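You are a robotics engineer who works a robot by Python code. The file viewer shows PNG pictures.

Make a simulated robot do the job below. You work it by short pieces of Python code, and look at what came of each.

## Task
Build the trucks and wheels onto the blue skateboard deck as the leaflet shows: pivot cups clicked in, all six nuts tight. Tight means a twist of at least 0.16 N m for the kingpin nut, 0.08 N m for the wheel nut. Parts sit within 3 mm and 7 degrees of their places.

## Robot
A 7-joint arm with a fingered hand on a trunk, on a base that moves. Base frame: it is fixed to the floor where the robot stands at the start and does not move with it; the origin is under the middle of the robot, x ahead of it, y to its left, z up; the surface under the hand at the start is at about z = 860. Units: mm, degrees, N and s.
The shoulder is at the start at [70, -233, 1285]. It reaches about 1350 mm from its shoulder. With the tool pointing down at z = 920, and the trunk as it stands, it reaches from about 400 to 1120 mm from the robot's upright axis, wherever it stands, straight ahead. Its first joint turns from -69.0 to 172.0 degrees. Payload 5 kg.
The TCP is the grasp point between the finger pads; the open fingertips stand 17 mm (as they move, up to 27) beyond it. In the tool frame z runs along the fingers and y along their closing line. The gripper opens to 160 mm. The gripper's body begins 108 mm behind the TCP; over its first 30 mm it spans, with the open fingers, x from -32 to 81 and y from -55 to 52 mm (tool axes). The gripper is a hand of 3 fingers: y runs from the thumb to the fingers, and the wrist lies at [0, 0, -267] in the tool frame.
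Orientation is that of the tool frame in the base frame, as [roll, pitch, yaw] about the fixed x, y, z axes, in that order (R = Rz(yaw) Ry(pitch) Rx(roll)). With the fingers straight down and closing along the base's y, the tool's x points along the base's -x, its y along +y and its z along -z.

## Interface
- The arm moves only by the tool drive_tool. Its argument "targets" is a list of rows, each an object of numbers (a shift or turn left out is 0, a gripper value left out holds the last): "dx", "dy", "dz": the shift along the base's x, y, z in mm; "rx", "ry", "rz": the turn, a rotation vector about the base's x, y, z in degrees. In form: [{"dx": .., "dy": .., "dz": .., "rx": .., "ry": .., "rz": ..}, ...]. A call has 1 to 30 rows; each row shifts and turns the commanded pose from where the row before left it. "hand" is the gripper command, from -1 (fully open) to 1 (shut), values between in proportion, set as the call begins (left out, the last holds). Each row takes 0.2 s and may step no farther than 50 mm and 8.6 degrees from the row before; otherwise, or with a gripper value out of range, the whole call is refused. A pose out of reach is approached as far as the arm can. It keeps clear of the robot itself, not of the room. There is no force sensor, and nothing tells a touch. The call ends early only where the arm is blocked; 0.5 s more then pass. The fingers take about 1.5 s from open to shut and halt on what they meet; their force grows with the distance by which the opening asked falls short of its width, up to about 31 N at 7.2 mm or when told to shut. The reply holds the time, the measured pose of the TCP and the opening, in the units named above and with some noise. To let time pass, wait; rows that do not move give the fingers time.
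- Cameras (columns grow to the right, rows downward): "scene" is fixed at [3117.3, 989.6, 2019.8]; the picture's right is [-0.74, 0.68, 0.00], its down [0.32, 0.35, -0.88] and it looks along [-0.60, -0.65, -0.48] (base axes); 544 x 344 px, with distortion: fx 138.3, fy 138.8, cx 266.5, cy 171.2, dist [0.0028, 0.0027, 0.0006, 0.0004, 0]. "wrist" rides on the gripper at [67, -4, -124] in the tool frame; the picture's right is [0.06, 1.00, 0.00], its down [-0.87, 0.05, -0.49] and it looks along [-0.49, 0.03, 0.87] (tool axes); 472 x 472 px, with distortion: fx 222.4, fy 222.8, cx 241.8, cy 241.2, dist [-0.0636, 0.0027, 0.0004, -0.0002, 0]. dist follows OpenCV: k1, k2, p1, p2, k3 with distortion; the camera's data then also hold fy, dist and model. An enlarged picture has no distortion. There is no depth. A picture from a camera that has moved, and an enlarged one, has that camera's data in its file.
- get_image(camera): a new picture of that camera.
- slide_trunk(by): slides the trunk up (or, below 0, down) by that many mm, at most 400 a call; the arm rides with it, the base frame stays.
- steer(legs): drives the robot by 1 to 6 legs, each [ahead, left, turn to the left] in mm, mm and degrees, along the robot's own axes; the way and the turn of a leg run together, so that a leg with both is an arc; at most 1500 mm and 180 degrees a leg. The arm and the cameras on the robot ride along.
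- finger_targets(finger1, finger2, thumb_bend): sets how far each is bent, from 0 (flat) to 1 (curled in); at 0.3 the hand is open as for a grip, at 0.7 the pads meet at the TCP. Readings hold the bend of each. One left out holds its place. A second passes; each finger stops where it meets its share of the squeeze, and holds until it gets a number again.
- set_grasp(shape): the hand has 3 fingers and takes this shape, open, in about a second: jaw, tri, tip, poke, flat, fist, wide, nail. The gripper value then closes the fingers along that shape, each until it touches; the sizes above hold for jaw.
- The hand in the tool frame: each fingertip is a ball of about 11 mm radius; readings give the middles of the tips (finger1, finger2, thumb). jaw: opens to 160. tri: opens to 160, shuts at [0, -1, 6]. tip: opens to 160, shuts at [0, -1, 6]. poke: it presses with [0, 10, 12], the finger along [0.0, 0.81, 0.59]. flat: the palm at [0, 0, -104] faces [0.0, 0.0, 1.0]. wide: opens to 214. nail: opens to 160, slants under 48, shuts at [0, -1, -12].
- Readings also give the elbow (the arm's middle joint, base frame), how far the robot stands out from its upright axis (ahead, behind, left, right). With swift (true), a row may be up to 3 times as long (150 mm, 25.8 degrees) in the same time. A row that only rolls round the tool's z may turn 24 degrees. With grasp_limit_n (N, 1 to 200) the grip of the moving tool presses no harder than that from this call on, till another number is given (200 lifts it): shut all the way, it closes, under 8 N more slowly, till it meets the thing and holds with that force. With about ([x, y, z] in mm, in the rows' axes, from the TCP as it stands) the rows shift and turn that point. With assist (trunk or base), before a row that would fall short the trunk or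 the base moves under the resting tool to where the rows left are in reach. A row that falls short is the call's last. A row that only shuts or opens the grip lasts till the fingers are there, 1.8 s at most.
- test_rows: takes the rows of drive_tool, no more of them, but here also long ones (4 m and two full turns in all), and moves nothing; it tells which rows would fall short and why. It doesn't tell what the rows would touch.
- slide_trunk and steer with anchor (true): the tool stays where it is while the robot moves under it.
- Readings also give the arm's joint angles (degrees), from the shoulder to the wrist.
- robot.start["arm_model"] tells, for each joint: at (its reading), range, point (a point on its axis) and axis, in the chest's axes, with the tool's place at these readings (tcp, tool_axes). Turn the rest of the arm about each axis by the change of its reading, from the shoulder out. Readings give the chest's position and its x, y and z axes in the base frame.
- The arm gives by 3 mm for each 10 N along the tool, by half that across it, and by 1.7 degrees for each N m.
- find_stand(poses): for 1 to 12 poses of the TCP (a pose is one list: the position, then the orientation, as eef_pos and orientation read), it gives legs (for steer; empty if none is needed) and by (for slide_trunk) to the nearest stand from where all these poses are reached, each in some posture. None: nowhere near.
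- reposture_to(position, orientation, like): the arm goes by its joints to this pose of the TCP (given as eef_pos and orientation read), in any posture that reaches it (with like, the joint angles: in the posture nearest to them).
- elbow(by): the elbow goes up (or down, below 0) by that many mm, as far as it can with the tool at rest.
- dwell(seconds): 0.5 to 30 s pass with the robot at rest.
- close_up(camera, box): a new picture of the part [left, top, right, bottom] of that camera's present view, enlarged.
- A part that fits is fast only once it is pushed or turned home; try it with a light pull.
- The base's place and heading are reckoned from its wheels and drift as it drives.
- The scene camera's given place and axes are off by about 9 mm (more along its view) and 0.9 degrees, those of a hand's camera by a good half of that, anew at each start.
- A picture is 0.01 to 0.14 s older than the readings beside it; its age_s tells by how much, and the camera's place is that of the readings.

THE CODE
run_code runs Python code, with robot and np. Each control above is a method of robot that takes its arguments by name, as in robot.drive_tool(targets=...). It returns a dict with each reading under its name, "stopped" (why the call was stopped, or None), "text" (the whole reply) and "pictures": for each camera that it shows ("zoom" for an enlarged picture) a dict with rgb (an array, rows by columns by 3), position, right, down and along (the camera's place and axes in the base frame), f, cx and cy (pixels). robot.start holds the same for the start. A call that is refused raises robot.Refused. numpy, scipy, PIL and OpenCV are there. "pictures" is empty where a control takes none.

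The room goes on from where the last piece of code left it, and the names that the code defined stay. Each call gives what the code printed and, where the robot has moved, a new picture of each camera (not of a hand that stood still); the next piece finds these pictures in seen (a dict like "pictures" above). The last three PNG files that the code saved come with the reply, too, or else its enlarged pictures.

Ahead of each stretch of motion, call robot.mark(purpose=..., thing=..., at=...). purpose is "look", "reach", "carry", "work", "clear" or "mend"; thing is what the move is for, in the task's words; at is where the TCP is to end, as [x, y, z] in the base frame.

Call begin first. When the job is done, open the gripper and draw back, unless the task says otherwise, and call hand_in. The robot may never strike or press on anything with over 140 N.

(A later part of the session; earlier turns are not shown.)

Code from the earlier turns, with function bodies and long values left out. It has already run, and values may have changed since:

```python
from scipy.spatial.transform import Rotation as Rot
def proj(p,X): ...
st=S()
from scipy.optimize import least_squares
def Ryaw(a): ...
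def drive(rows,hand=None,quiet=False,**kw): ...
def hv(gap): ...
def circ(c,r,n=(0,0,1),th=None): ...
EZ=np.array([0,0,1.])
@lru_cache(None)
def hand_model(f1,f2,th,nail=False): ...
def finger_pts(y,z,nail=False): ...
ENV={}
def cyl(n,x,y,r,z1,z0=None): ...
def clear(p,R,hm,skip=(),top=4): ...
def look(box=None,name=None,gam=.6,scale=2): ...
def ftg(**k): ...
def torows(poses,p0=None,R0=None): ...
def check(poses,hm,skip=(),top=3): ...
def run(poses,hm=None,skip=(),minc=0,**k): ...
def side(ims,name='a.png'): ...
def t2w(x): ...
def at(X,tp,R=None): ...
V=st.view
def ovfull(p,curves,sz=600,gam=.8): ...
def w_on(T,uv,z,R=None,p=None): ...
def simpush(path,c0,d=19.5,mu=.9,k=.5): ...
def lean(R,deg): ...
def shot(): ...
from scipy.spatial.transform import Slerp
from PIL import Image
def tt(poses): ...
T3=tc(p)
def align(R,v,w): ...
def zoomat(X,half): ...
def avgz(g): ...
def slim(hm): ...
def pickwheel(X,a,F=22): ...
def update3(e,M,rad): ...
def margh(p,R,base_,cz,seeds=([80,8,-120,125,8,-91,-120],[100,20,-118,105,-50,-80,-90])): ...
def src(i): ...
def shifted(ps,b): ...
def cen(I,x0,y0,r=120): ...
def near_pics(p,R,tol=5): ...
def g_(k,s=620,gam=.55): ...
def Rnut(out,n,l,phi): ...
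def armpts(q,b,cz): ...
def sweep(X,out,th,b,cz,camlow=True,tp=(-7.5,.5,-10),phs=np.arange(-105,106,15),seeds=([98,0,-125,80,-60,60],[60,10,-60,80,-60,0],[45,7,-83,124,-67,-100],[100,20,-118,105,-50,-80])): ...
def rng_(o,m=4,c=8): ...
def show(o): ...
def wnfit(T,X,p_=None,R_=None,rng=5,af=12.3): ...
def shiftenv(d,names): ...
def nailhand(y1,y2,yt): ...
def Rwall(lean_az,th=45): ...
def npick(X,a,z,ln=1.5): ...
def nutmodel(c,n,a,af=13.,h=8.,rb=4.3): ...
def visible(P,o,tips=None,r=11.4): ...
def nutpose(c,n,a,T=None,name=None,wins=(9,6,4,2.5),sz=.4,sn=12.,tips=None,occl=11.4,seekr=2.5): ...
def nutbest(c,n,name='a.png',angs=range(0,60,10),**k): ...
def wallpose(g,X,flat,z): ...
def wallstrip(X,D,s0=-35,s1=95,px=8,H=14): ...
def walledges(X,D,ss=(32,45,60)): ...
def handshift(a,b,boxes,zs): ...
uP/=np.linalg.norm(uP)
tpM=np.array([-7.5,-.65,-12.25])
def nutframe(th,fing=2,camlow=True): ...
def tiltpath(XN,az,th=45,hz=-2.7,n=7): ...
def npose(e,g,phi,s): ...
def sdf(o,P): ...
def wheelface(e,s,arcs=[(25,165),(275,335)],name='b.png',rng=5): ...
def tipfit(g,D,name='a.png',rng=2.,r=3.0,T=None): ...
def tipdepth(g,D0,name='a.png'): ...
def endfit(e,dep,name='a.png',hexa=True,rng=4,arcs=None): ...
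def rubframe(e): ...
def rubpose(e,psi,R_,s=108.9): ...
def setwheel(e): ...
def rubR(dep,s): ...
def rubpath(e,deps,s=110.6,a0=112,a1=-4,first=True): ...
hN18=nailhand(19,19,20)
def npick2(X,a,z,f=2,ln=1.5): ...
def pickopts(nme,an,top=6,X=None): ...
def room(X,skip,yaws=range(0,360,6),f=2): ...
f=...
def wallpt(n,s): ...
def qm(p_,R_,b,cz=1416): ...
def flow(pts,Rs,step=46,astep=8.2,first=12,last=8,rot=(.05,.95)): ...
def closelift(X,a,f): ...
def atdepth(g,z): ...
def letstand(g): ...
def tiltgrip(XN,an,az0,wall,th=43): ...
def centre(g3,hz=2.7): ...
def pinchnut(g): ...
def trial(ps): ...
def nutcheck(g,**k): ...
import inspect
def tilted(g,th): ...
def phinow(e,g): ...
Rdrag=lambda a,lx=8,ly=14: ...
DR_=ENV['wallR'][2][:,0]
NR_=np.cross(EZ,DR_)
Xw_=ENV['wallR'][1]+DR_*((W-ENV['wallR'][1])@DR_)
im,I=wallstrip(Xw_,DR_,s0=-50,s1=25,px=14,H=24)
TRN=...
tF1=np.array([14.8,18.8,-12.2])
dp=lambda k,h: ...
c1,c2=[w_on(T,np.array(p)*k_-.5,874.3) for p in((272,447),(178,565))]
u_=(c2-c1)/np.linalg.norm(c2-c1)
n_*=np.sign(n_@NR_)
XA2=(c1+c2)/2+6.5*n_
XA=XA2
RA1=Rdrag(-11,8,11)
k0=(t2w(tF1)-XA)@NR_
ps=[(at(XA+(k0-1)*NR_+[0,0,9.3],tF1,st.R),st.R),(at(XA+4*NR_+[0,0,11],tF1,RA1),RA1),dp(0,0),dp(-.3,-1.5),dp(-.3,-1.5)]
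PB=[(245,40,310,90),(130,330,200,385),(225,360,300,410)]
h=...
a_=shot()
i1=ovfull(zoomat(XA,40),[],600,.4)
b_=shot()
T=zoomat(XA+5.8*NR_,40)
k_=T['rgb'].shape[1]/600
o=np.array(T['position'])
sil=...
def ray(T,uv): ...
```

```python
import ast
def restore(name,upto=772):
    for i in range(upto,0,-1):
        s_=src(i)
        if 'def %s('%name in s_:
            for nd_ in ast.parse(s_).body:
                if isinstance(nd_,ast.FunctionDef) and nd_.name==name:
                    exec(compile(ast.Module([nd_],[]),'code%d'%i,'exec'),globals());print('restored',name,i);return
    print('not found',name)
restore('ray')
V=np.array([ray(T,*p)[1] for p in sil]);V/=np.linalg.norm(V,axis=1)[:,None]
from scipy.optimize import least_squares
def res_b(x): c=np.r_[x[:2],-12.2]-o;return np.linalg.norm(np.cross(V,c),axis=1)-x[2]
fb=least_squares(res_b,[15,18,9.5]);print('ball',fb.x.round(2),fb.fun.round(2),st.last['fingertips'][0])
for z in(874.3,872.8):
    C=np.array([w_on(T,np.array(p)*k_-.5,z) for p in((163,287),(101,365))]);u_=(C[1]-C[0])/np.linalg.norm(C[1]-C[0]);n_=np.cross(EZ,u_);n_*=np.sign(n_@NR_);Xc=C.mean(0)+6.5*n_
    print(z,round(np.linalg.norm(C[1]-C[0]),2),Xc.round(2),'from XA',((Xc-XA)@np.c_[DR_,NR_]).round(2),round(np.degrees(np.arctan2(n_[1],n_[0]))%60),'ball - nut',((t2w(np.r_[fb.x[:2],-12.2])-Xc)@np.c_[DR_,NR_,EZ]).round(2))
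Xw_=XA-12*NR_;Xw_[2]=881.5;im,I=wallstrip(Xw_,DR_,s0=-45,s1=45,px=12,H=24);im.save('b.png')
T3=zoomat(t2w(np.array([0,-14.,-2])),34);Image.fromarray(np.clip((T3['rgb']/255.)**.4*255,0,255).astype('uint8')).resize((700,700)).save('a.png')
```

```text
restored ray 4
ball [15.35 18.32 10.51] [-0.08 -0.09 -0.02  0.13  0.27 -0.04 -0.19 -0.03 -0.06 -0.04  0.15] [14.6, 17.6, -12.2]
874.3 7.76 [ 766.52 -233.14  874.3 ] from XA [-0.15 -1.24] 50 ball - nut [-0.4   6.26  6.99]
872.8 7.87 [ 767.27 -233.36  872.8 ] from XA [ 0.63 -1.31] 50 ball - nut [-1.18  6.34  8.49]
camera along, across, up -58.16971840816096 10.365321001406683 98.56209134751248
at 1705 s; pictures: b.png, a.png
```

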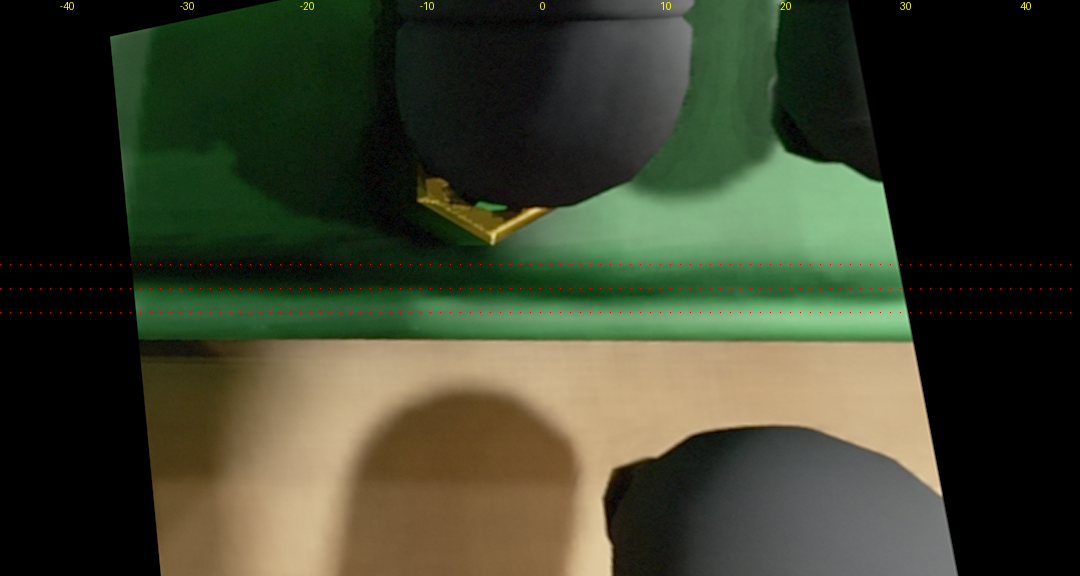

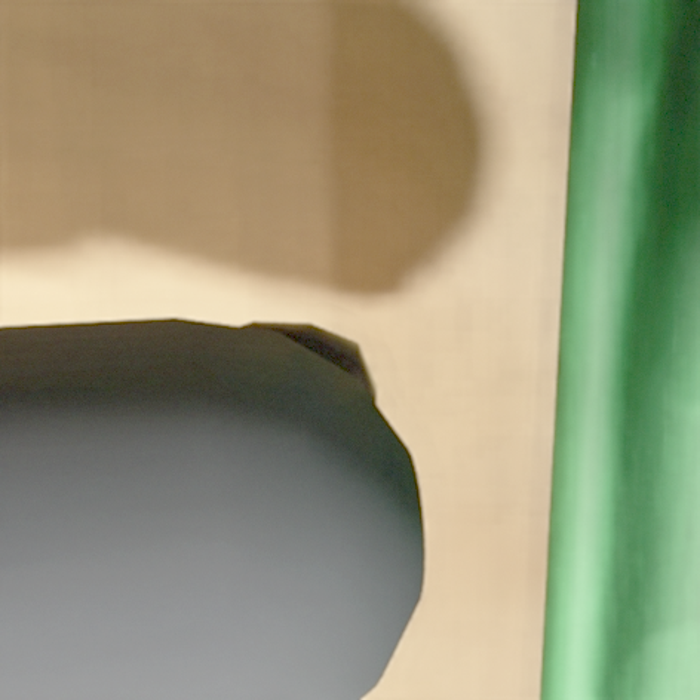

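```python
XA=XA+1.25*DR_-1.35*NR_;XA[2]=871.6;tF1=np.array([15.35,18.8,-12.2]);RA0=st.R;RA=Rdrag(-11,8,14)
dp=lambda k,h:(at(XA+k*NR_+[0,0,9.6+h],tF1,RA),RA)
robot.mark(purpose='mend',thing='wheel nut',at=list(map(float,dp(-.3,-1.5)[0])))
ps=[(at(XA+6*NR_+[0,0,12.8],tF1,RA0),RA0),(at(XA+2.5*NR_+[0,0,13],tF1,RA1),RA1),dp(-.2,2.6),dp(-.4,1),dp(-.4,1)]
run(ps);a_=shot()
for h in(-1.4,-2.4):
    drive(torows([dp(-.4,h)]*2),quiet=True);look();b_=shot();hs=handshift(a_,b_,PB,[879,858,879]);lag=hs[2]-(b_['p']-a_['p'])[2];print(h,hs,round(lag,2),st.last['fingertips'][0],(st.m-st.p).round(1))
    if lag>1.: break
hA=h;i1=ovfull(zoomat(XA,40),[],600,.4);a_=shot()
robot.mark(purpose='work',thing='wheel nut',at=list(map(float,dp(24,hA)[0])))
run([dp(k,hA) for k in(1,3,5,5)]);print(st.last['fingertips']);b_=shot()
print(handshift(a_,b_,PB,[879,858,879]),b_['p']-a_['p'])
side([i1,ovfull(zoomat(XA+5.4*NR_,40),[],600,.4)],'a.png')
```

```text
t 1705.9 cmd [ 780.05 -257.6   877.05] meas-cmd [ 5.76 -0.75  2.41] rot [ 0.83  0.04 -0.32] gap 17.7 q [96, 9, -123, 85, -71, 0, 86] 
-1.4 [ 0.04  0.84 -1.04] 1.36 [14.4, 18.2, -13.1] [5.2 0.3 3.2]
t 1707.5 cmd [ 781.07 -252.3   874.65] meas-cmd [ 5.49 -1.14  4.17] rot [ 0.7  -0.01 -0.25] gap 17.1 q [96, 9, -123, 84, -71, 0, 86] 
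[[15.6, 18.6, -11.7], [-15.0, 20.2, -12.0], [0.1, -21.4, -12.7]]
[ 0.11  3.94 -0.42] [1.02 5.3  0.  ]
at 1707 s; pictures: scene, wrist, a.png
```

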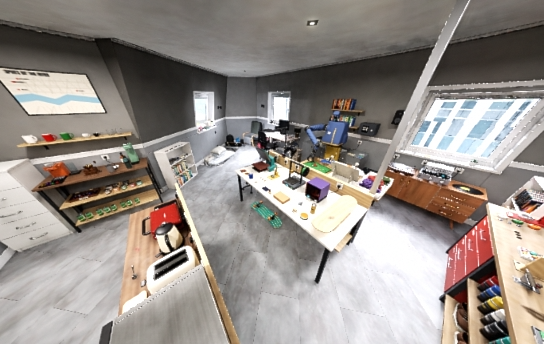

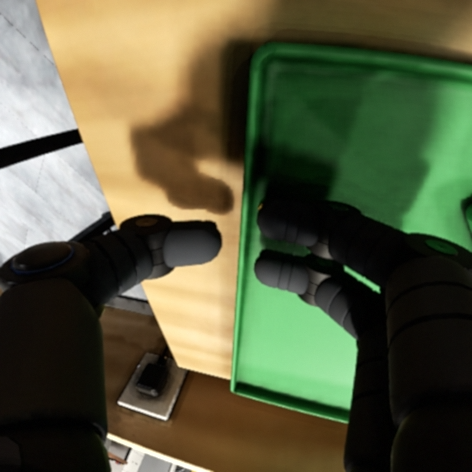

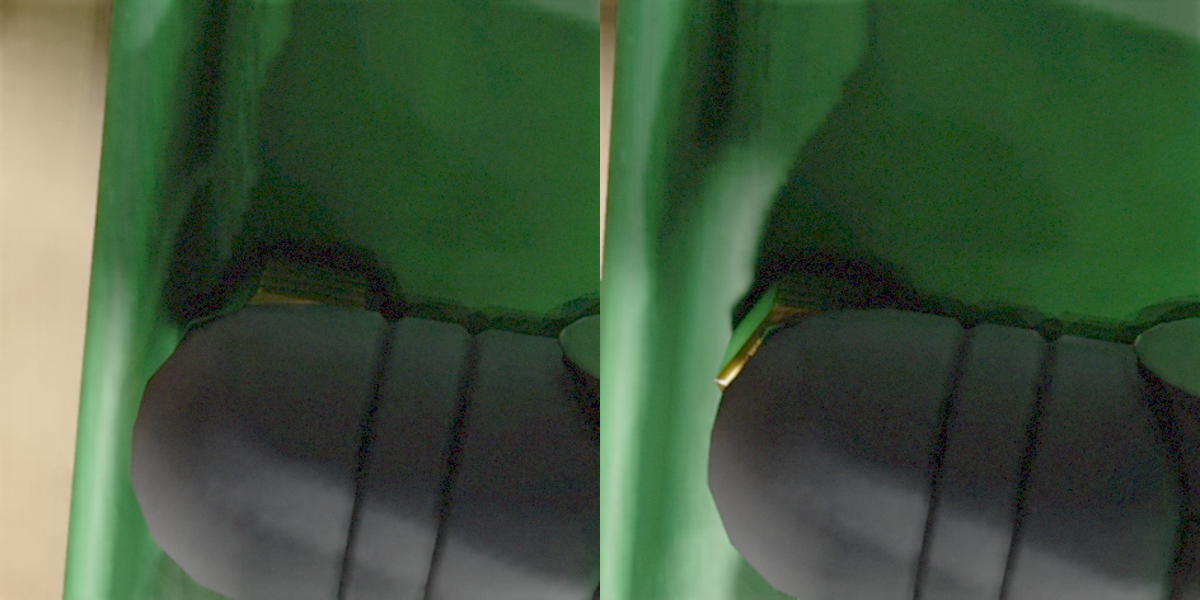

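```python
def thin(hm,d=.6):
    n,P=hm;P=P.copy();m=np.array([k in('f12','f22','th2') for k in n]);P[m,3]=np.minimum(P[m,3],10.5);return n,P
o_=ENV['wallR'];dW=(XA-o_[1])@NR_-2-11.4;ENV['wallR']=('box',o_[1]+dW*NR_,o_[2],o_[3]);print(dW)
for op in(18,14,10):
    y=op/2+11.5;hm=thin(nailhand(y,y,y))
    print(op,[(a,off,round(clear(*npick2(XA+off*NR_,a,865.2,2),hm,['wnutA','floor','bench'],1)[0][0],1)) for a in(-72,-78,-84) for off in(1.5,2.5)])
cyl('wnutA',XA[0],XA[1],6.6,866.3,874.3)
for op in(14,10):
    y=op/2+11.5;hm=thin(nailhand(y,y,y));print(op,[clear(*npick2(XA+2*NR_,a,865.2,2),hm,['wallR','floor','bench'],2) for a in(-78,)])
aA=-79;P1=npick2(XA+2*NR_,aA,890,2)
ps=flow([st.p+[0,1,9],(st.p+P1[0])/2+[0,0,12],P1[0]],[P1[1]],astep=8.2,rot=(.12,1),first=4,last=5);print(len(ps),check(ps[1:],hN18,['floor','bench'],3),tt(ps)[:100])
```

```text
-0.23462814191281645
18 [(-72, 1.5, -9.9), (-72, 2.5, -9.8), (-78, 1.5, -9.5), (-78, 2.5, -8.9), (-84, 1.5, -5.6), (-84, 2.5, -4.7)]
14 [(-72, 1.5, -10.1), (-72, 2.5, -10.1), (-78, 1.5, -9.2), (-78, 2.5, -8.5), (-84, 1.5, -5.2), (-84, 2.5, -4.2)]
10 [(-72, 1.5, -10.5), (-72, 2.5, -10.5), (-78, 1.5, -9.0), (-78, 2.5, -8.1), (-84, 1.5, -4.8), (-84, 2.5, -3.8)]
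14 [[(6.1, 'wnutA', 'th2'), (10.6, 'wallN', 'th1')]]
10 [[(4.6, 'wnutA', 'f22'), (11.8, 'wallN', 'th1')]]
10 [(6.2, 'wnutA', 'f12', 0), (6.4, 'wallR', 'nail', 0), (23.7, 'wallN', 'th1', 8)] every row is in reach
fingertips at the last pose, as now bent (base frame): [[787.0, -207.0, 903.0]
at 1707 s; pictures: scene, wrist
```

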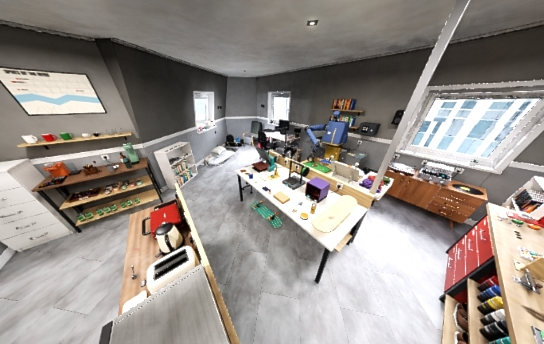

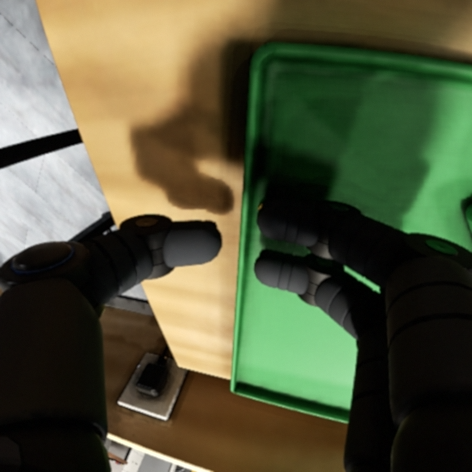

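```python
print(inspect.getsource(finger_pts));print(finger_pts(20,-12,True),finger_pts(20,6,False),finger_pts(91,6,False));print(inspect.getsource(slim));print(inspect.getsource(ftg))
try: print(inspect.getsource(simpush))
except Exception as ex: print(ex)
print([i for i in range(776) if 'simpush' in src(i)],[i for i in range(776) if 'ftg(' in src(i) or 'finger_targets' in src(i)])
```

```text
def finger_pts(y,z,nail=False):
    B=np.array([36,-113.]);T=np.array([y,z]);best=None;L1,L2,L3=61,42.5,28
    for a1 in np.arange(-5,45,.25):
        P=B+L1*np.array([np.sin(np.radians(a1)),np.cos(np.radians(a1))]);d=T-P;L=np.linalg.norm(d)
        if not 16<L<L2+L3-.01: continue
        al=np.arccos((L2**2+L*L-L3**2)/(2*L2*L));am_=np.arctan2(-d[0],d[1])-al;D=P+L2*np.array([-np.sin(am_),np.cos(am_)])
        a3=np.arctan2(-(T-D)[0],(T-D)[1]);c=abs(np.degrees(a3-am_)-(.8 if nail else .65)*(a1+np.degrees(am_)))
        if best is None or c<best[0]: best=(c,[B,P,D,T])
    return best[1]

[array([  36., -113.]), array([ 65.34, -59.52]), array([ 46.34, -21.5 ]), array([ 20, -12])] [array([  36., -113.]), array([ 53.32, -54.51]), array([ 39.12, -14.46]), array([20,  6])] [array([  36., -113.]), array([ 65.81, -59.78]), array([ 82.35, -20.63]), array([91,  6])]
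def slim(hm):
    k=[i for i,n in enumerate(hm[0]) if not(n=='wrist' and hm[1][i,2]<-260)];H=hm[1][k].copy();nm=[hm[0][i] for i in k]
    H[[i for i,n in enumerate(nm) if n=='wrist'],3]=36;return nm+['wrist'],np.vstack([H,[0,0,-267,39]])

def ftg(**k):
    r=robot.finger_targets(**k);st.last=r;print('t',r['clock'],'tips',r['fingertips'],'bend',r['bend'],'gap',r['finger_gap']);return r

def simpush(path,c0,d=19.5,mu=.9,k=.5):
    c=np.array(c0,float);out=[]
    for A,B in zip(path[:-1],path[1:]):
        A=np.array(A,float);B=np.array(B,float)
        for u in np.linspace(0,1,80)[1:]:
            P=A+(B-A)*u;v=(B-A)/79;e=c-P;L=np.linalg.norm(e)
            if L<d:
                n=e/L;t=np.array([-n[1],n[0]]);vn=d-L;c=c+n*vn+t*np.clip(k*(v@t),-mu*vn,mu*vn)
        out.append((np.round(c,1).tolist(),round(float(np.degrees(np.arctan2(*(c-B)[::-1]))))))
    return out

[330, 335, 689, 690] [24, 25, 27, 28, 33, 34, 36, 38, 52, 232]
at 1707 s; pictures: none, as the robot has not moved
```

```python
RA=Rdrag(-11,7,2);tF1=np.array([15.3,91.3,5.8]);print([n for n in ENV])
Ph=at(XA+10*DR_+[0,0,9.6+17],tF1,RA);robot.mark(purpose='mend',thing='wheel nut',at=list(map(float,dp(0,0)[0])))
sl=Slerp([0,1],Rot.concatenate([st.R,RA]));p0=st.p.copy()
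drive(torows([(p0+[0,0,6],st.R),(p0+[0,-3,22],sl(.3)),(p0+[2,-12,40],sl(.65))]),quiet=True)
p1=st.p.copy();ps=[(p1+(Ph-p1)*u+[0,0,z],sl(min(1,.65+u))) for u,z in((.2,3),(.48,6),(.75,7),(.93,5),(1,2),(1,0),(1,0))]
r=run(ps,hand=-1);print(r['fingertips'])
T=zoomat(XA,44);W,an,g_1=wnfit(T,XA,rng=5,af=12.8);print(W,an,g_1['sc'],(W-XA)@np.c_[DR_,NR_])
T2=zoomat(t2w(tF1),60);side([ovfull(T,g_1['curves'],600,.5),ovfull(T2,[proj(T2,circ(tF1,10.5,(tF1-T2['position'])/np.linalg.norm(tF1-T2['position'])))],600,.45)],'a.png')
```

```text
['floor', 'wallL', 'wallR', 'wallN', 'wallF', 'bench', 'easel', 'peg1', 'peg2', 'peg3', 'peg4', 'wnutA', 'wnutB', 'toolstem', 'toolbar', 'deck', 'plateL', 'plateR', 'kingL', 'kingR', 'pivL', 'pivR', 'bossL', 'bossR', 'stackL', 'post1', 'peg4s', 'tailR0', 'tailR1', 'tailR2', 'tailR3', 'tailR4', 'tailR5', 'tailR6', 'tailL0', 'tailL1', 'tailL2', 'tailL3', 'tailL4', 'tailL5', 'tailL6', 'stackR', 'post2', 'hbodyR', 'hmidR', 'haxleR', 'hringR', 'brack', 'cradle', 'hbodyL', 'hmidL', 'haxleL', 'hringL', 'web0L', 'web1L', 'web2L', 'wheelRF', 'wheelLF', 'wheelLN', 'wheelRN', 'peg1s', 'peg2s', 'peg3s', 'post1s', 'post2s']
t 1710.1 cmd [ 774.35 -327.48  908.98] meas-cmd [ 4.62 -1.07  1.87] rot [ 0.53  0.1  -0.33] gap 159.9 q [98, 24, -121, 95, -62, -2, 81] 
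[[15.7, 91.2, 5.7], [-14.8, 90.3, 5.6], [-0.6, -91.5, 4.9]]
[ 767.86 -233.51  871.6 ] 49.9997197999632 51 [-0.01  0.01]
at 1710 s; pictures: scene, wrist, a.png
```

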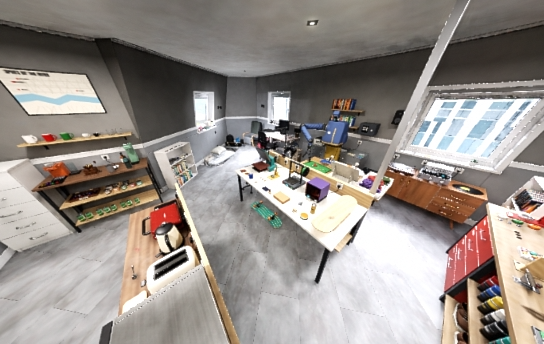

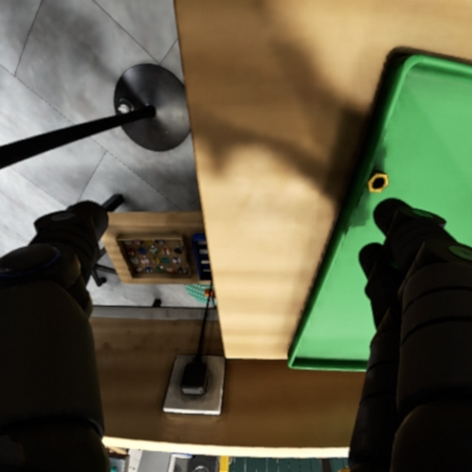

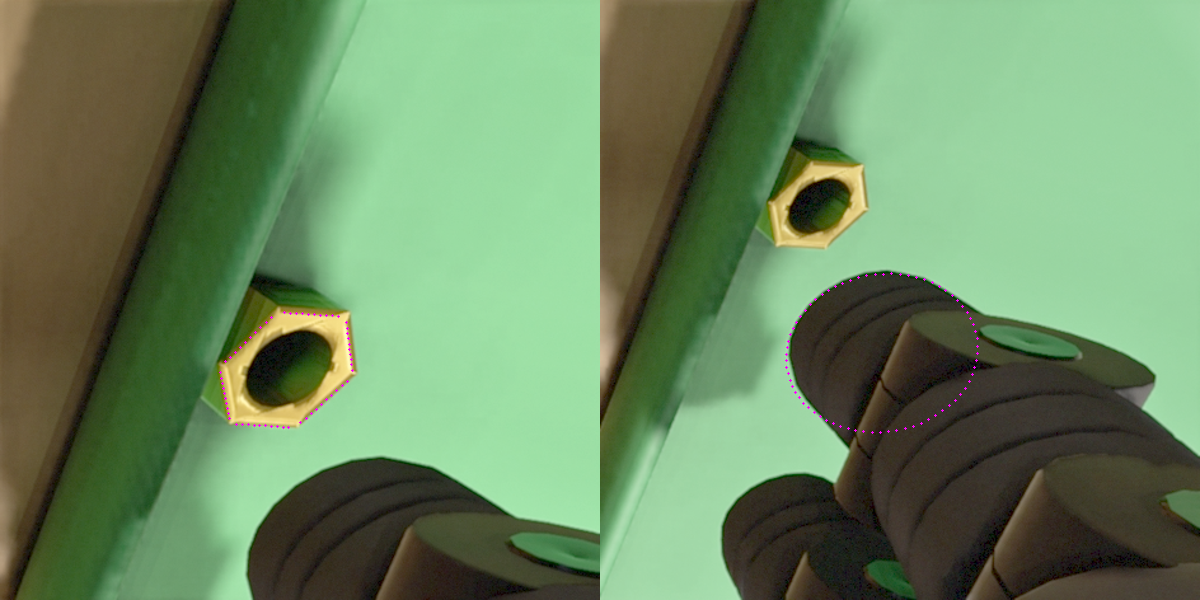

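```python
dp=lambda k,h,d=0:(at(XA+k*NR_+d*DR_+[0,0,9.6+h],tF1,RA),RA)
robot.mark(purpose='work',thing='wheel nut',at=list(map(float,dp(30,-1.3)[0])))
run([dp(0,11,4.5),dp(0,5,1),dp(-.2,1.5),dp(-.3,-.3),dp(-.3,-1.3),dp(-.3,-1.3)]);print(st.last['fingertips']);i1=ovfull(zoomat(XA,50),[],600,.45)
run([dp(k,-1.3) for k in(1,3,6,8,8)]);print(st.last['fingertips'])
side([i1,ovfull(zoomat(XA+8.3*NR_,50),[],600,.45)],'a.png')
```

```text
t 1711.4 cmd [ 764.47 -325.88  890.68] meas-cmd [ 5.41 -1.38  2.63] rot [ 0.56  0.12 -0.47] gap 159.8 q [97, 24, -121, 96, -62, -4, 81] 
[[15.7, 91.2, 5.7], [-14.8, 90.3, 5.6], [-0.6, -91.5, 4.9]]
t 1712.5 cmd [ 766.04 -317.73  890.68] meas-cmd [ 4.24 -0.24  2.71] rot [ 0.69  0.19 -0.37] gap 159.7 q [96, 24, -121, 95, -62, -4, 82] 
[[15.0, 90.1, 5.9], [-14.8, 90.3, 5.6], [-0.6, -91.5, 4.9]]
at 1713 s; pictures: scene, wrist, a.png
```

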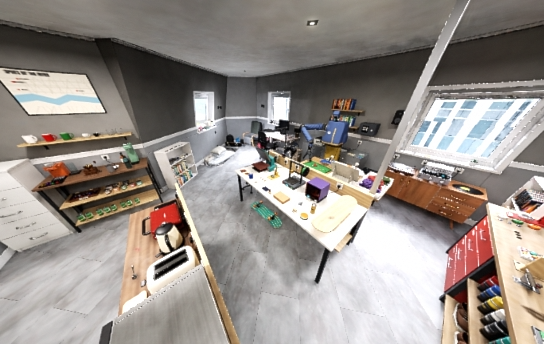

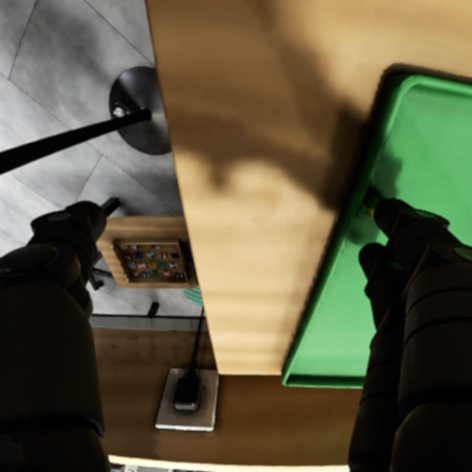

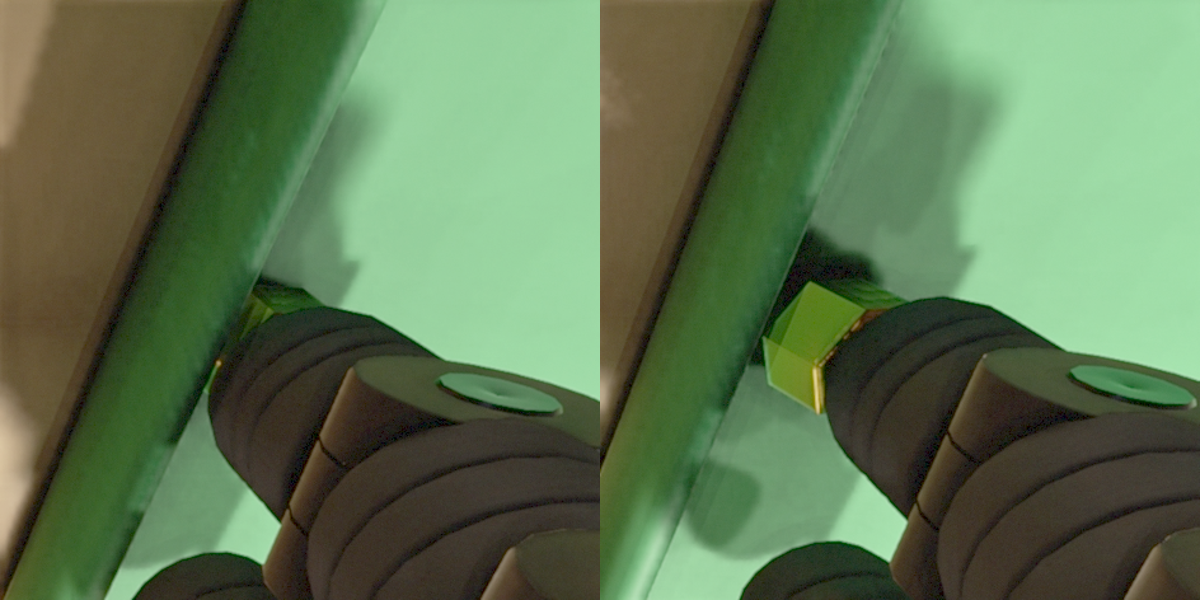

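```python
robot.mark(purpose='mend',thing='wheel nut',at=list(map(float,np.r_[XA[:2],890])))
run([dp(k,h) for k,h in((6.5,-1),(4,-.3),(2,.8),(1.5,4),(1.5,14),(2,26))]);T=zoomat(XA,44);W,an,g_1=wnfit(T,XA,rng=5,af=12.8);print(W,an,g_1['sc'],(W-XA)@np.c_[DR_,NR_])
i1=ovfull(T,g_1['curves'],600,.5)
robot.set_grasp(shape='jaw');aA=-55;R1=Ryaw(aA);P1=at(W+[0,0,34],np.array([-7.5,0,18.]),R1)
ps=flow([(st.p+P1)/2+[0,0,10],P1],[R1],step=20,astep=7,first=8,last=5);print(len(ps))
r=run(ps+[ps[-1]],hand=hv(16));print(r['fingertips'])
T=zoomat(t2w(np.array([0,0,10.])),66);ovfull(T,[],900,.4).save('b.png');i1.save('a.png')
```

```text
t 1714.5 cmd [ 764.91 -323.62  917.98] meas-cmd [ 5.64 -1.98  3.33] rot [ 0.38  0.01 -0.31] gap 159.7 q [99, 25, -121, 97, -63, -2, 82] 
[ 767.7  -231.81  871.6 ] 49.7366291080677 47 [-0.49  1.65]
8
t 1717.6 cmd [ 763.4  -225.66  923.6 ] meas-cmd [ 4.32 -1.92  3.12] rot [ 0.25 -0.2  -0.01] gap 31.2 q [94, 18, -112, 89, -69, 4, 126] 
[[14.8, 20.8, 6.5], [-14.8, 22.3, 6.8], [-0.1, -33.3, 5.0]]
at 1718 s; pictures: scene, wrist, b.png, a.png
```

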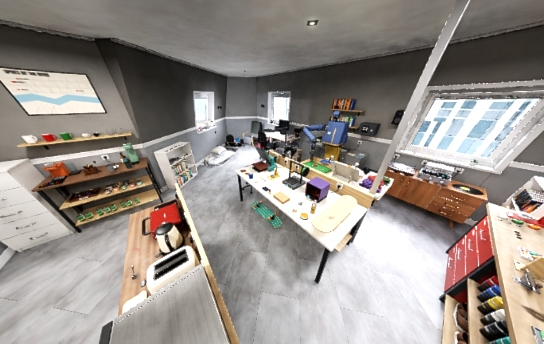

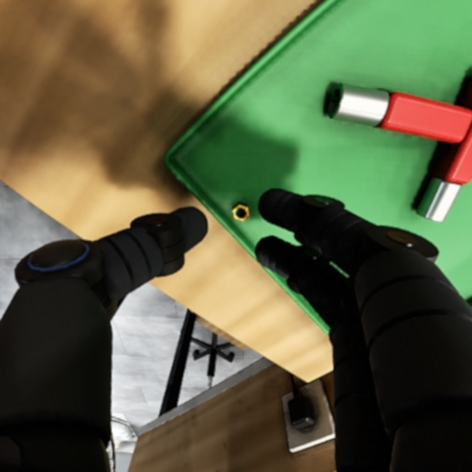

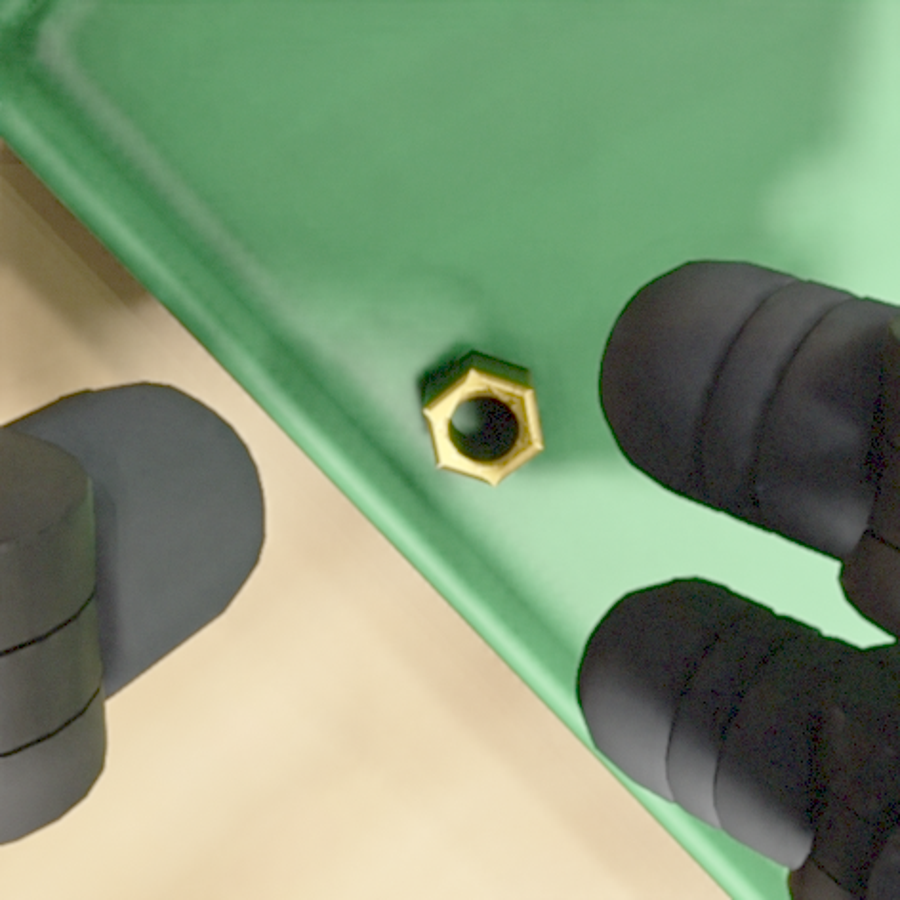

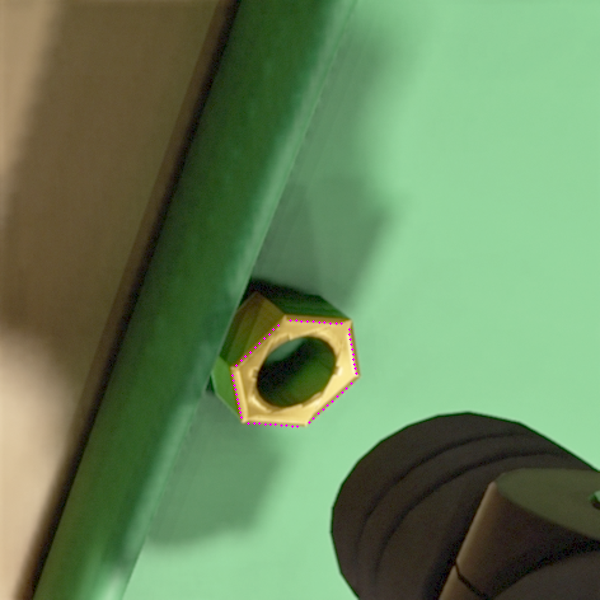

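```python
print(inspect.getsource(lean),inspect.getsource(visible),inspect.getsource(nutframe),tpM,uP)
XA=W.copy();shiftenv([0,0,-2.7],TRN);cyl('wnutA',XA[0],XA[1],6.6,863.6,871.6)
jawhand=lambda y,yt=None:thin(slim(hand_model((y,6.5),(y,6.5),(yt or y+1,5))))
tpJ=np.array([-7.5,-.5,5.8])
def jpick(X,a,h,ln=3):
    """ball centres h over the nut's top"""
    R_=align(Ryaw(a),np.array([0,-np.sin(np.radians(ln)),np.cos(np.radians(ln))]),-EZ);return (at(X+[0,0,h],tpJ,R_),R_)
for a in(-73,-76,-79): print(a,[clear(*jpick(XA+.8*NR_,a,2.9),jawhand(y),['floor','bench','wnutA'],1) for y in(17.5,13.5)])
aA=-77;robot.mark(purpose='reach',thing='wheel nut',at=list(map(float,jpick(XA,aA,2.9)[0])))
ps=[jpick(XA+.8*NR_,a,h) for a,h in((-60,43),(-68,36),(-75,28),(aA,23),(aA,22),(aA,22))]
r=run(ps,jawhand(20),['floor','bench'],minc=1,hand=hv(12));print(r['fingertips'])
T=zoomat(XA,40);W,an,g_1=wnfit(T,XA,rng=4,af=12.8);print(W,an,g_1['sc'],(W-XA)@np.c_[DR_,NR_]);ovfull(T,g_1['curves'],700,.6).save('a.png')
Xw_=XA-15*NR_;Xw_[2]=878.8;im,I=wallstrip(Xw_,DR_,s0=-55,s1=35,px=12,H=24);im.save('b.png')
```

```text
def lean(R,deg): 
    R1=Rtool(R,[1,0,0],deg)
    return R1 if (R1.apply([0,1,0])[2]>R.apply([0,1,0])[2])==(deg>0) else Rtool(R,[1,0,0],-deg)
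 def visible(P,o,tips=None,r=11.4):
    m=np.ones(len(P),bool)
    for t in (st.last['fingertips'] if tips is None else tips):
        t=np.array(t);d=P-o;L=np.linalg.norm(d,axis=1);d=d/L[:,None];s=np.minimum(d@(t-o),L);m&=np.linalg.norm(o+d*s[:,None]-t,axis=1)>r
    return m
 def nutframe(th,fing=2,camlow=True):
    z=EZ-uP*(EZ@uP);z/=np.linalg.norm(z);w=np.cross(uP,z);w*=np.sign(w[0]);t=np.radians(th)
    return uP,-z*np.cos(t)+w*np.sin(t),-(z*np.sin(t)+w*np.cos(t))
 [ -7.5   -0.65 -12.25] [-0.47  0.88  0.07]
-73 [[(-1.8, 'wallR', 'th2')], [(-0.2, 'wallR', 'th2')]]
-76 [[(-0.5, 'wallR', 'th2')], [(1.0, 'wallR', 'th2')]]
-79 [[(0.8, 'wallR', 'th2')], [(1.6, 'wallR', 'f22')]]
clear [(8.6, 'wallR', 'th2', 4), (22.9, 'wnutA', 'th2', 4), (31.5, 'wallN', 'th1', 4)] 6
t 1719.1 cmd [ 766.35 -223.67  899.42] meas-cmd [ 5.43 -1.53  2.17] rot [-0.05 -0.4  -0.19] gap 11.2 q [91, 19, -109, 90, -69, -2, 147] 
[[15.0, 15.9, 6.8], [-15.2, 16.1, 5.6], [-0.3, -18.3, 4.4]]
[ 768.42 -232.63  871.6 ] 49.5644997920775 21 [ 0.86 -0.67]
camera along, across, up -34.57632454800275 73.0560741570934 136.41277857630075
at 1719 s; pictures: scene, wrist, a.png, b.png
```

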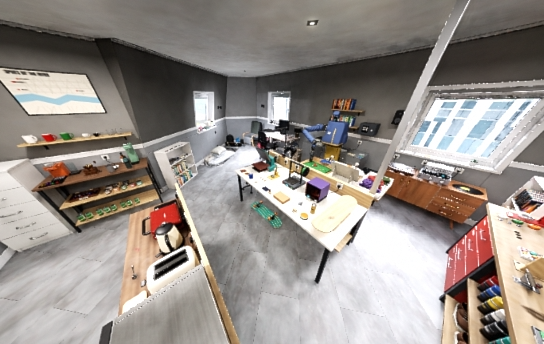

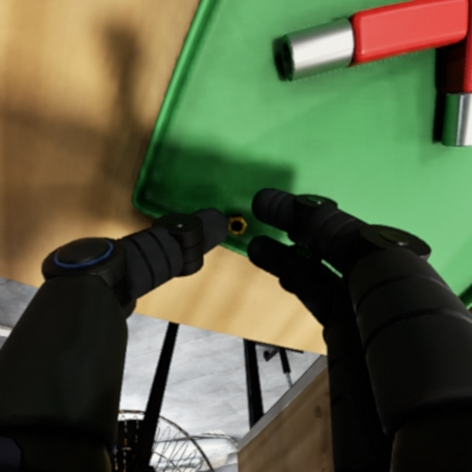

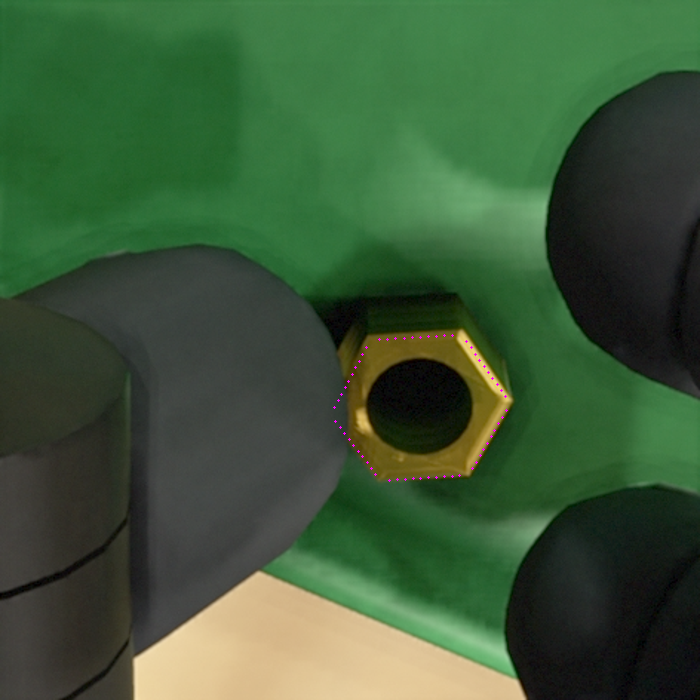

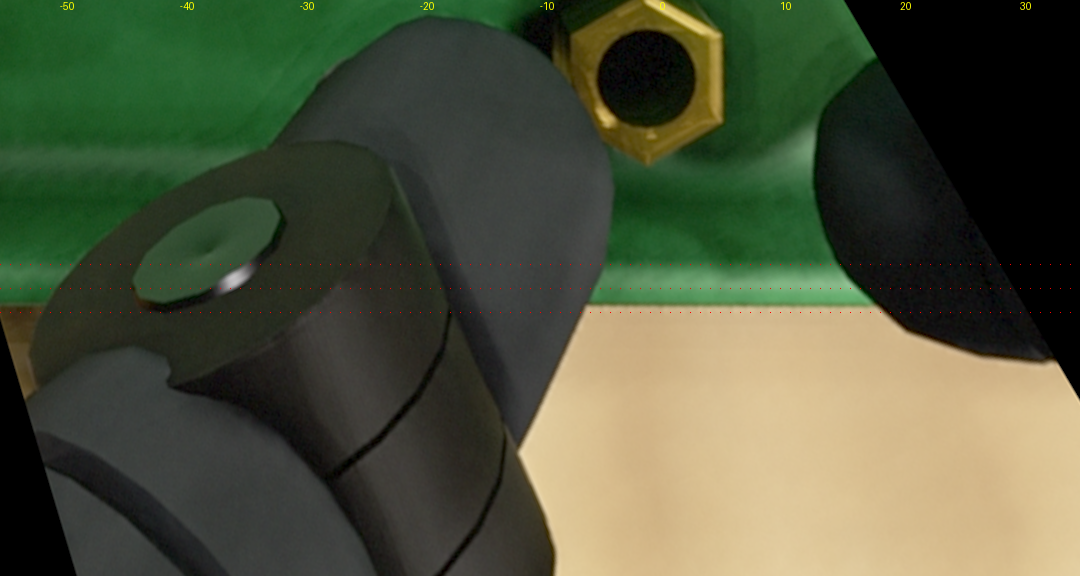

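```python
XA=XA+.6*DR_-.5*NR_;cyl('wnutA',XA[0],XA[1],6.6,863.6,871.6);tpJ=np.array([-7.6,-1.,5.2]);aA=-79;Xp=XA+1.3*NR_
r=run([jpick(Xp,aA,h,2.5) for h in(17,10,5.5,3.4,2.8,2.8)],jawhand(16.5,18),['floor','bench'],minc=-.5);i1=ovfull(zoomat(XA,34),[],600,.5)
drive([dict(dz=0)],hand=1,grasp_limit_n=5,quiet=True);drive([dict(dz=0)]*3,quiet=True);look();print(st.last['fingertips'],st.last['clock']);i2=ovfull(zoomat(XA,34),[],600,.5)
side([i1,i2],'a.png')
```

```text
clear [(1.1, 'wallR', 'th2', 4), (5.4, 'wnutA', 'th2', 4), (22.5, 'wallN', 'th1', 4)] 6
t 1720.7 cmd [ 767.75 -223.53  879.64] meas-cmd [3.4  0.36 4.01] rot [ 0.15 -0.11 -0.13] gap 12.9 q [89, 19, -110, 88, -68, -2, 148] 
[[14.9, 3.2, 4.8], [-15.9, 8.9, 6.0], [-0.1, -14.2, 3.8]] 1722.6
at 1723 s; pictures: scene, wrist, a.png
```

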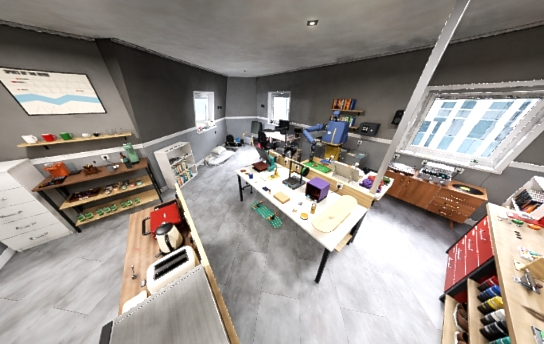

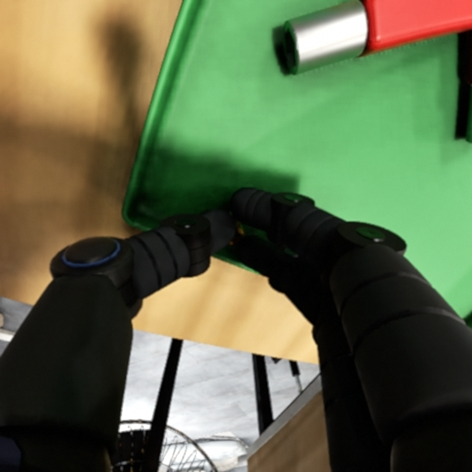

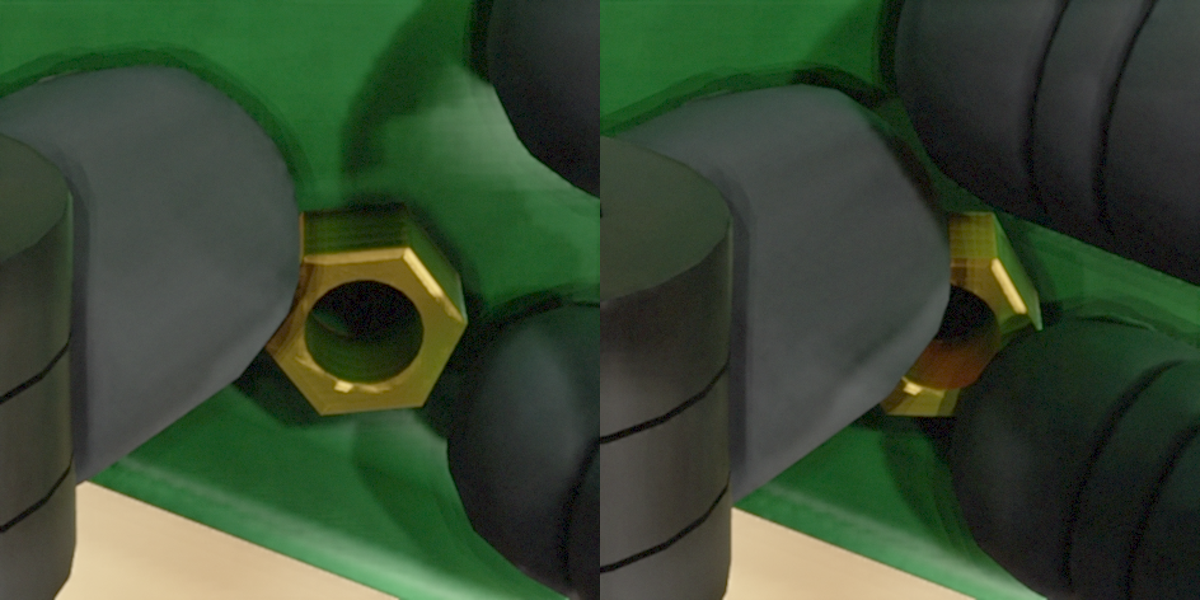

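```python
robot.mark(purpose='carry',thing='wheel nut',at=list(map(float,st.p+30*NR_+[0,0,3])))
p0=st.p.copy();r=run([(p0+k*NR_+[0,0,z],st.R) for k,z in((1,.5),(3.5,1.2),(7,2),(11,2.6),(11,2.6))]);print(r['fingertips'])
T=zoomat(XA+11*NR_,44);ovfull(T,[],800,.5).save('a.png')
```

```text
t 1724.1 cmd [ 769.83 -212.73  882.24] meas-cmd [ 4.57 -0.8   3.59] rot [ 0.14 -0.55 -0.22] gap 0.1 q [89, 18, -110, 87, -68, -3, 148] 
[[14.8, 5.6, 5.1], [-15.2, 7.3, 5.2], [-0.1, -9.1, 3.7]]
at 1724 s; pictures: scene, wrist, a.png
```

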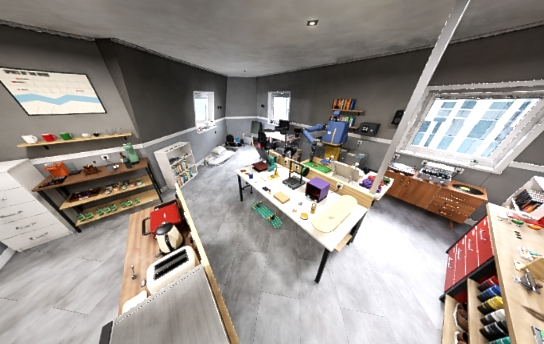

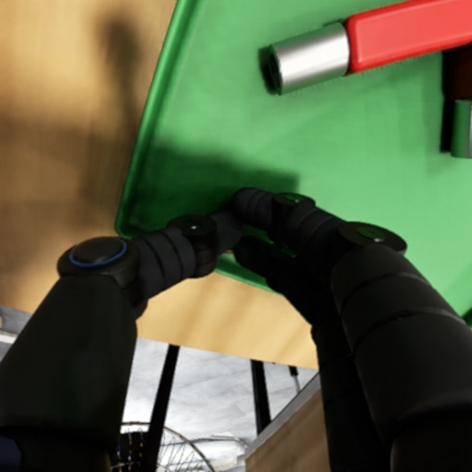

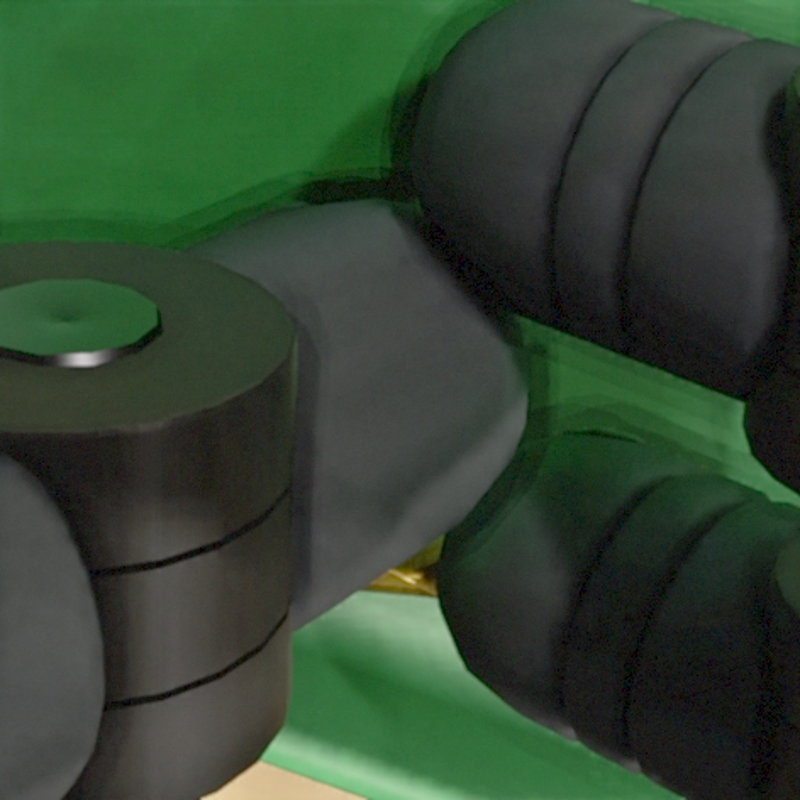

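```python
robot.mark(purpose='mend',thing='wheel nut',at=list(map(float,st.p+[0,0,20])))
drive([dict(dz=4),dict(dz=7)],quiet=True);p0=st.p.copy();r=run([(p0+[0,0,z]-k*NR_,st.R) for k,z in((2,5),(4,8),(5,9),(5,9))],hand=hv(30));print(r['fingertips'])
T=zoomat(XA+3*NR_,44);W,an,g_1=wnfit(T,XA+3*NR_,rng=5,af=12.8);print(W,an,g_1['sc'],(W-XA)@np.c_[DR_,NR_]);ovfull(T,g_1['curves'],700,.6).save('a.png')
dW=12.65+(W-XA)@NR_;print('from the wall',dW)
thinN=lambda y:thin(nailhand(y,y,y+1))
for a in(-78,-82,-86,-90,-94,-98): print(a,[round(min(clear(*npick2(W+off*NR_,a,862.5,2),thinN(y),['wnutA','floor','bench'],1)[0][0] for y in(17.5,13.3)),1) for off in(0,1.3)])
```

```text
t 1725.9 cmd [ 768.88 -217.64  902.24] meas-cmd [ 5.37 -1.3   2.77] rot [ 0.23 -0.48 -0.22] gap 29.1 q [90, 19, -109, 89, -70, -2, 149] 
[[15.1, 24.7, 6.0], [-14.4, 24.8, 5.8], [-0.3, -27.4, 4.9]]
[ 764.87 -229.    871.6 ] 37.59639287981503 20 [-3.91  2.72]
from the wall 15.371305377632956
-78 [-7.3, -6.2]
-82 [-4.4, -3.2]
-86 [-1.4, -0.1]
-90 [-0.1, 1.2]
-94 [-1.1, 0.2]
-98 [-2.1, -0.9]
at 1726 s; pictures: scene, wrist, a.png
```

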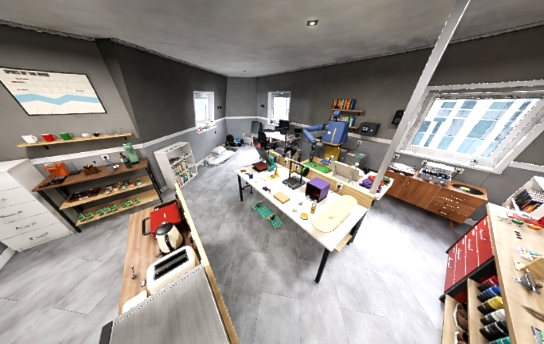

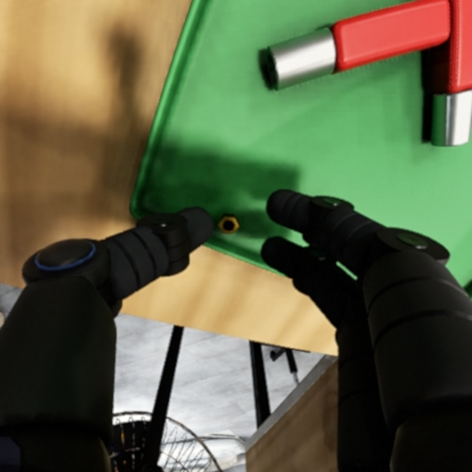

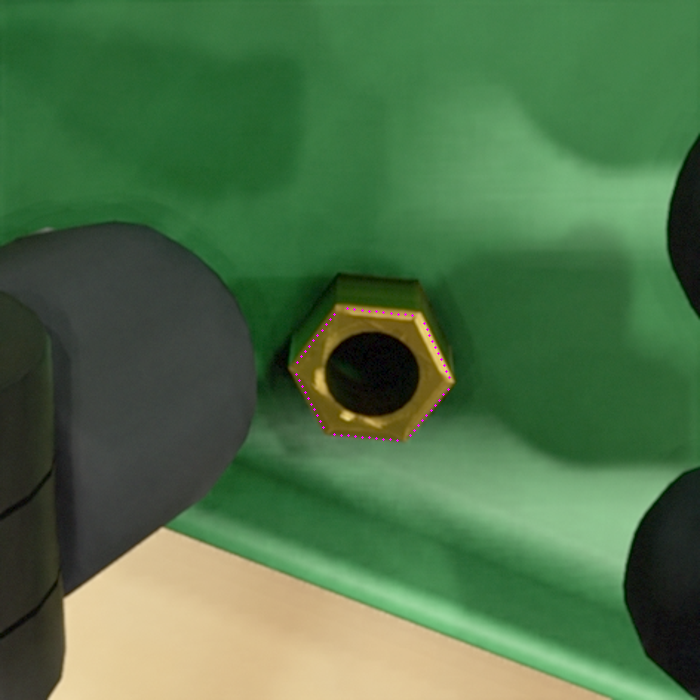

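```python
print(st.last['clock'],st.p)
XA=W.copy();cyl('wnutA',XA[0],XA[1],6.6,863.6,871.6);aA=-89;Xp=XA+1.3*NR_;ZF=-2.7
robot.mark(purpose='reach',thing='wheel nut',at=list(map(float,npick2(Xp,aA,861.6,2)[0])))
drive(torows([(st.p+[0,0,7],st.R),npick2(Xp,aA+4,917,2)]),quiet=True);robot.set_grasp(shape='nail')
r=run([npick2(Xp,aA,z,2) for z in(916,915,913,911,908,904,899,893)],hand=hv(12));print(r['fingertips'])
if r['fingertips'][2][1]<-20: r=run([npick2(Xp,aA,z,2) for z in(890,888,886)]);print(r['fingertips'])
assert r['fingertips'][2][1]>-20.5 and r['fingertips'][2][2]<-10
r=run([npick2(Xp,aA,z,2) for z in(882,877,874,874)]);print(r['fingertips'])
T=zoomat(XA,40);W,an,g_1=wnfit(T,XA,rng=3,af=12.8);print(W,an,g_1['sc'],(W-XA)@np.c_[DR_,NR_]);ovfull(T,g_1['curves'],700,.6).save('a.png')
Xw_=XA-17.4*NR_;Xw_[2]=878.8;im,I=wallstrip(Xw_,DR_,s0=-55,s1=45,px=11,H=26);im.save('b.png')
```

```text
1725.9 [ 768.88 -217.64  902.24]
t 1729.8 cmd [ 765.32 -220.22  891.31] meas-cmd [ 3.71 -1.    2.32] rot [ 0.21 -0.28 -0.07] gap 41.0 q [89, 19, -108, 88, -71, -2, 158] 
[[15.4, 22.7, -12.2], [-15.0, 21.9, -11.8], [0.4, -37.4, -8.6]]
t 1731.3 cmd [ 765.32 -220.22  884.31] meas-cmd [ 4.78 -0.58  2.02] rot [ 0.22 -0.35 -0.08] gap 12.1 q [88, 18, -108, 87, -70, -3, 158] 
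[[14.6, 17.1, -11.7], [-15.1, 16.9, -12.9], [-0.4, -18.3, -13.4]]
t 1732.6 cmd [ 765.32 -220.22  872.31] meas-cmd [ 3.95 -1.56  1.2 ] rot [ 0.24 -0.37 -0.22] gap 12.1 q [88, 18, -109, 86, -69, -3, 157] 
[[14.6, 17.1, -11.7], [-15.1, 16.9, -12.9], [-0.4, -18.3, -13.4]]
[ 765.55 -229.13  871.6 ] 38.17306947614558 23 [ 0.7 -0. ]
camera along, across, up -18.802211239893936 82.55000603017052 109.4887114019607
at 1733 s; pictures: scene, wrist, a.png, b.png
```

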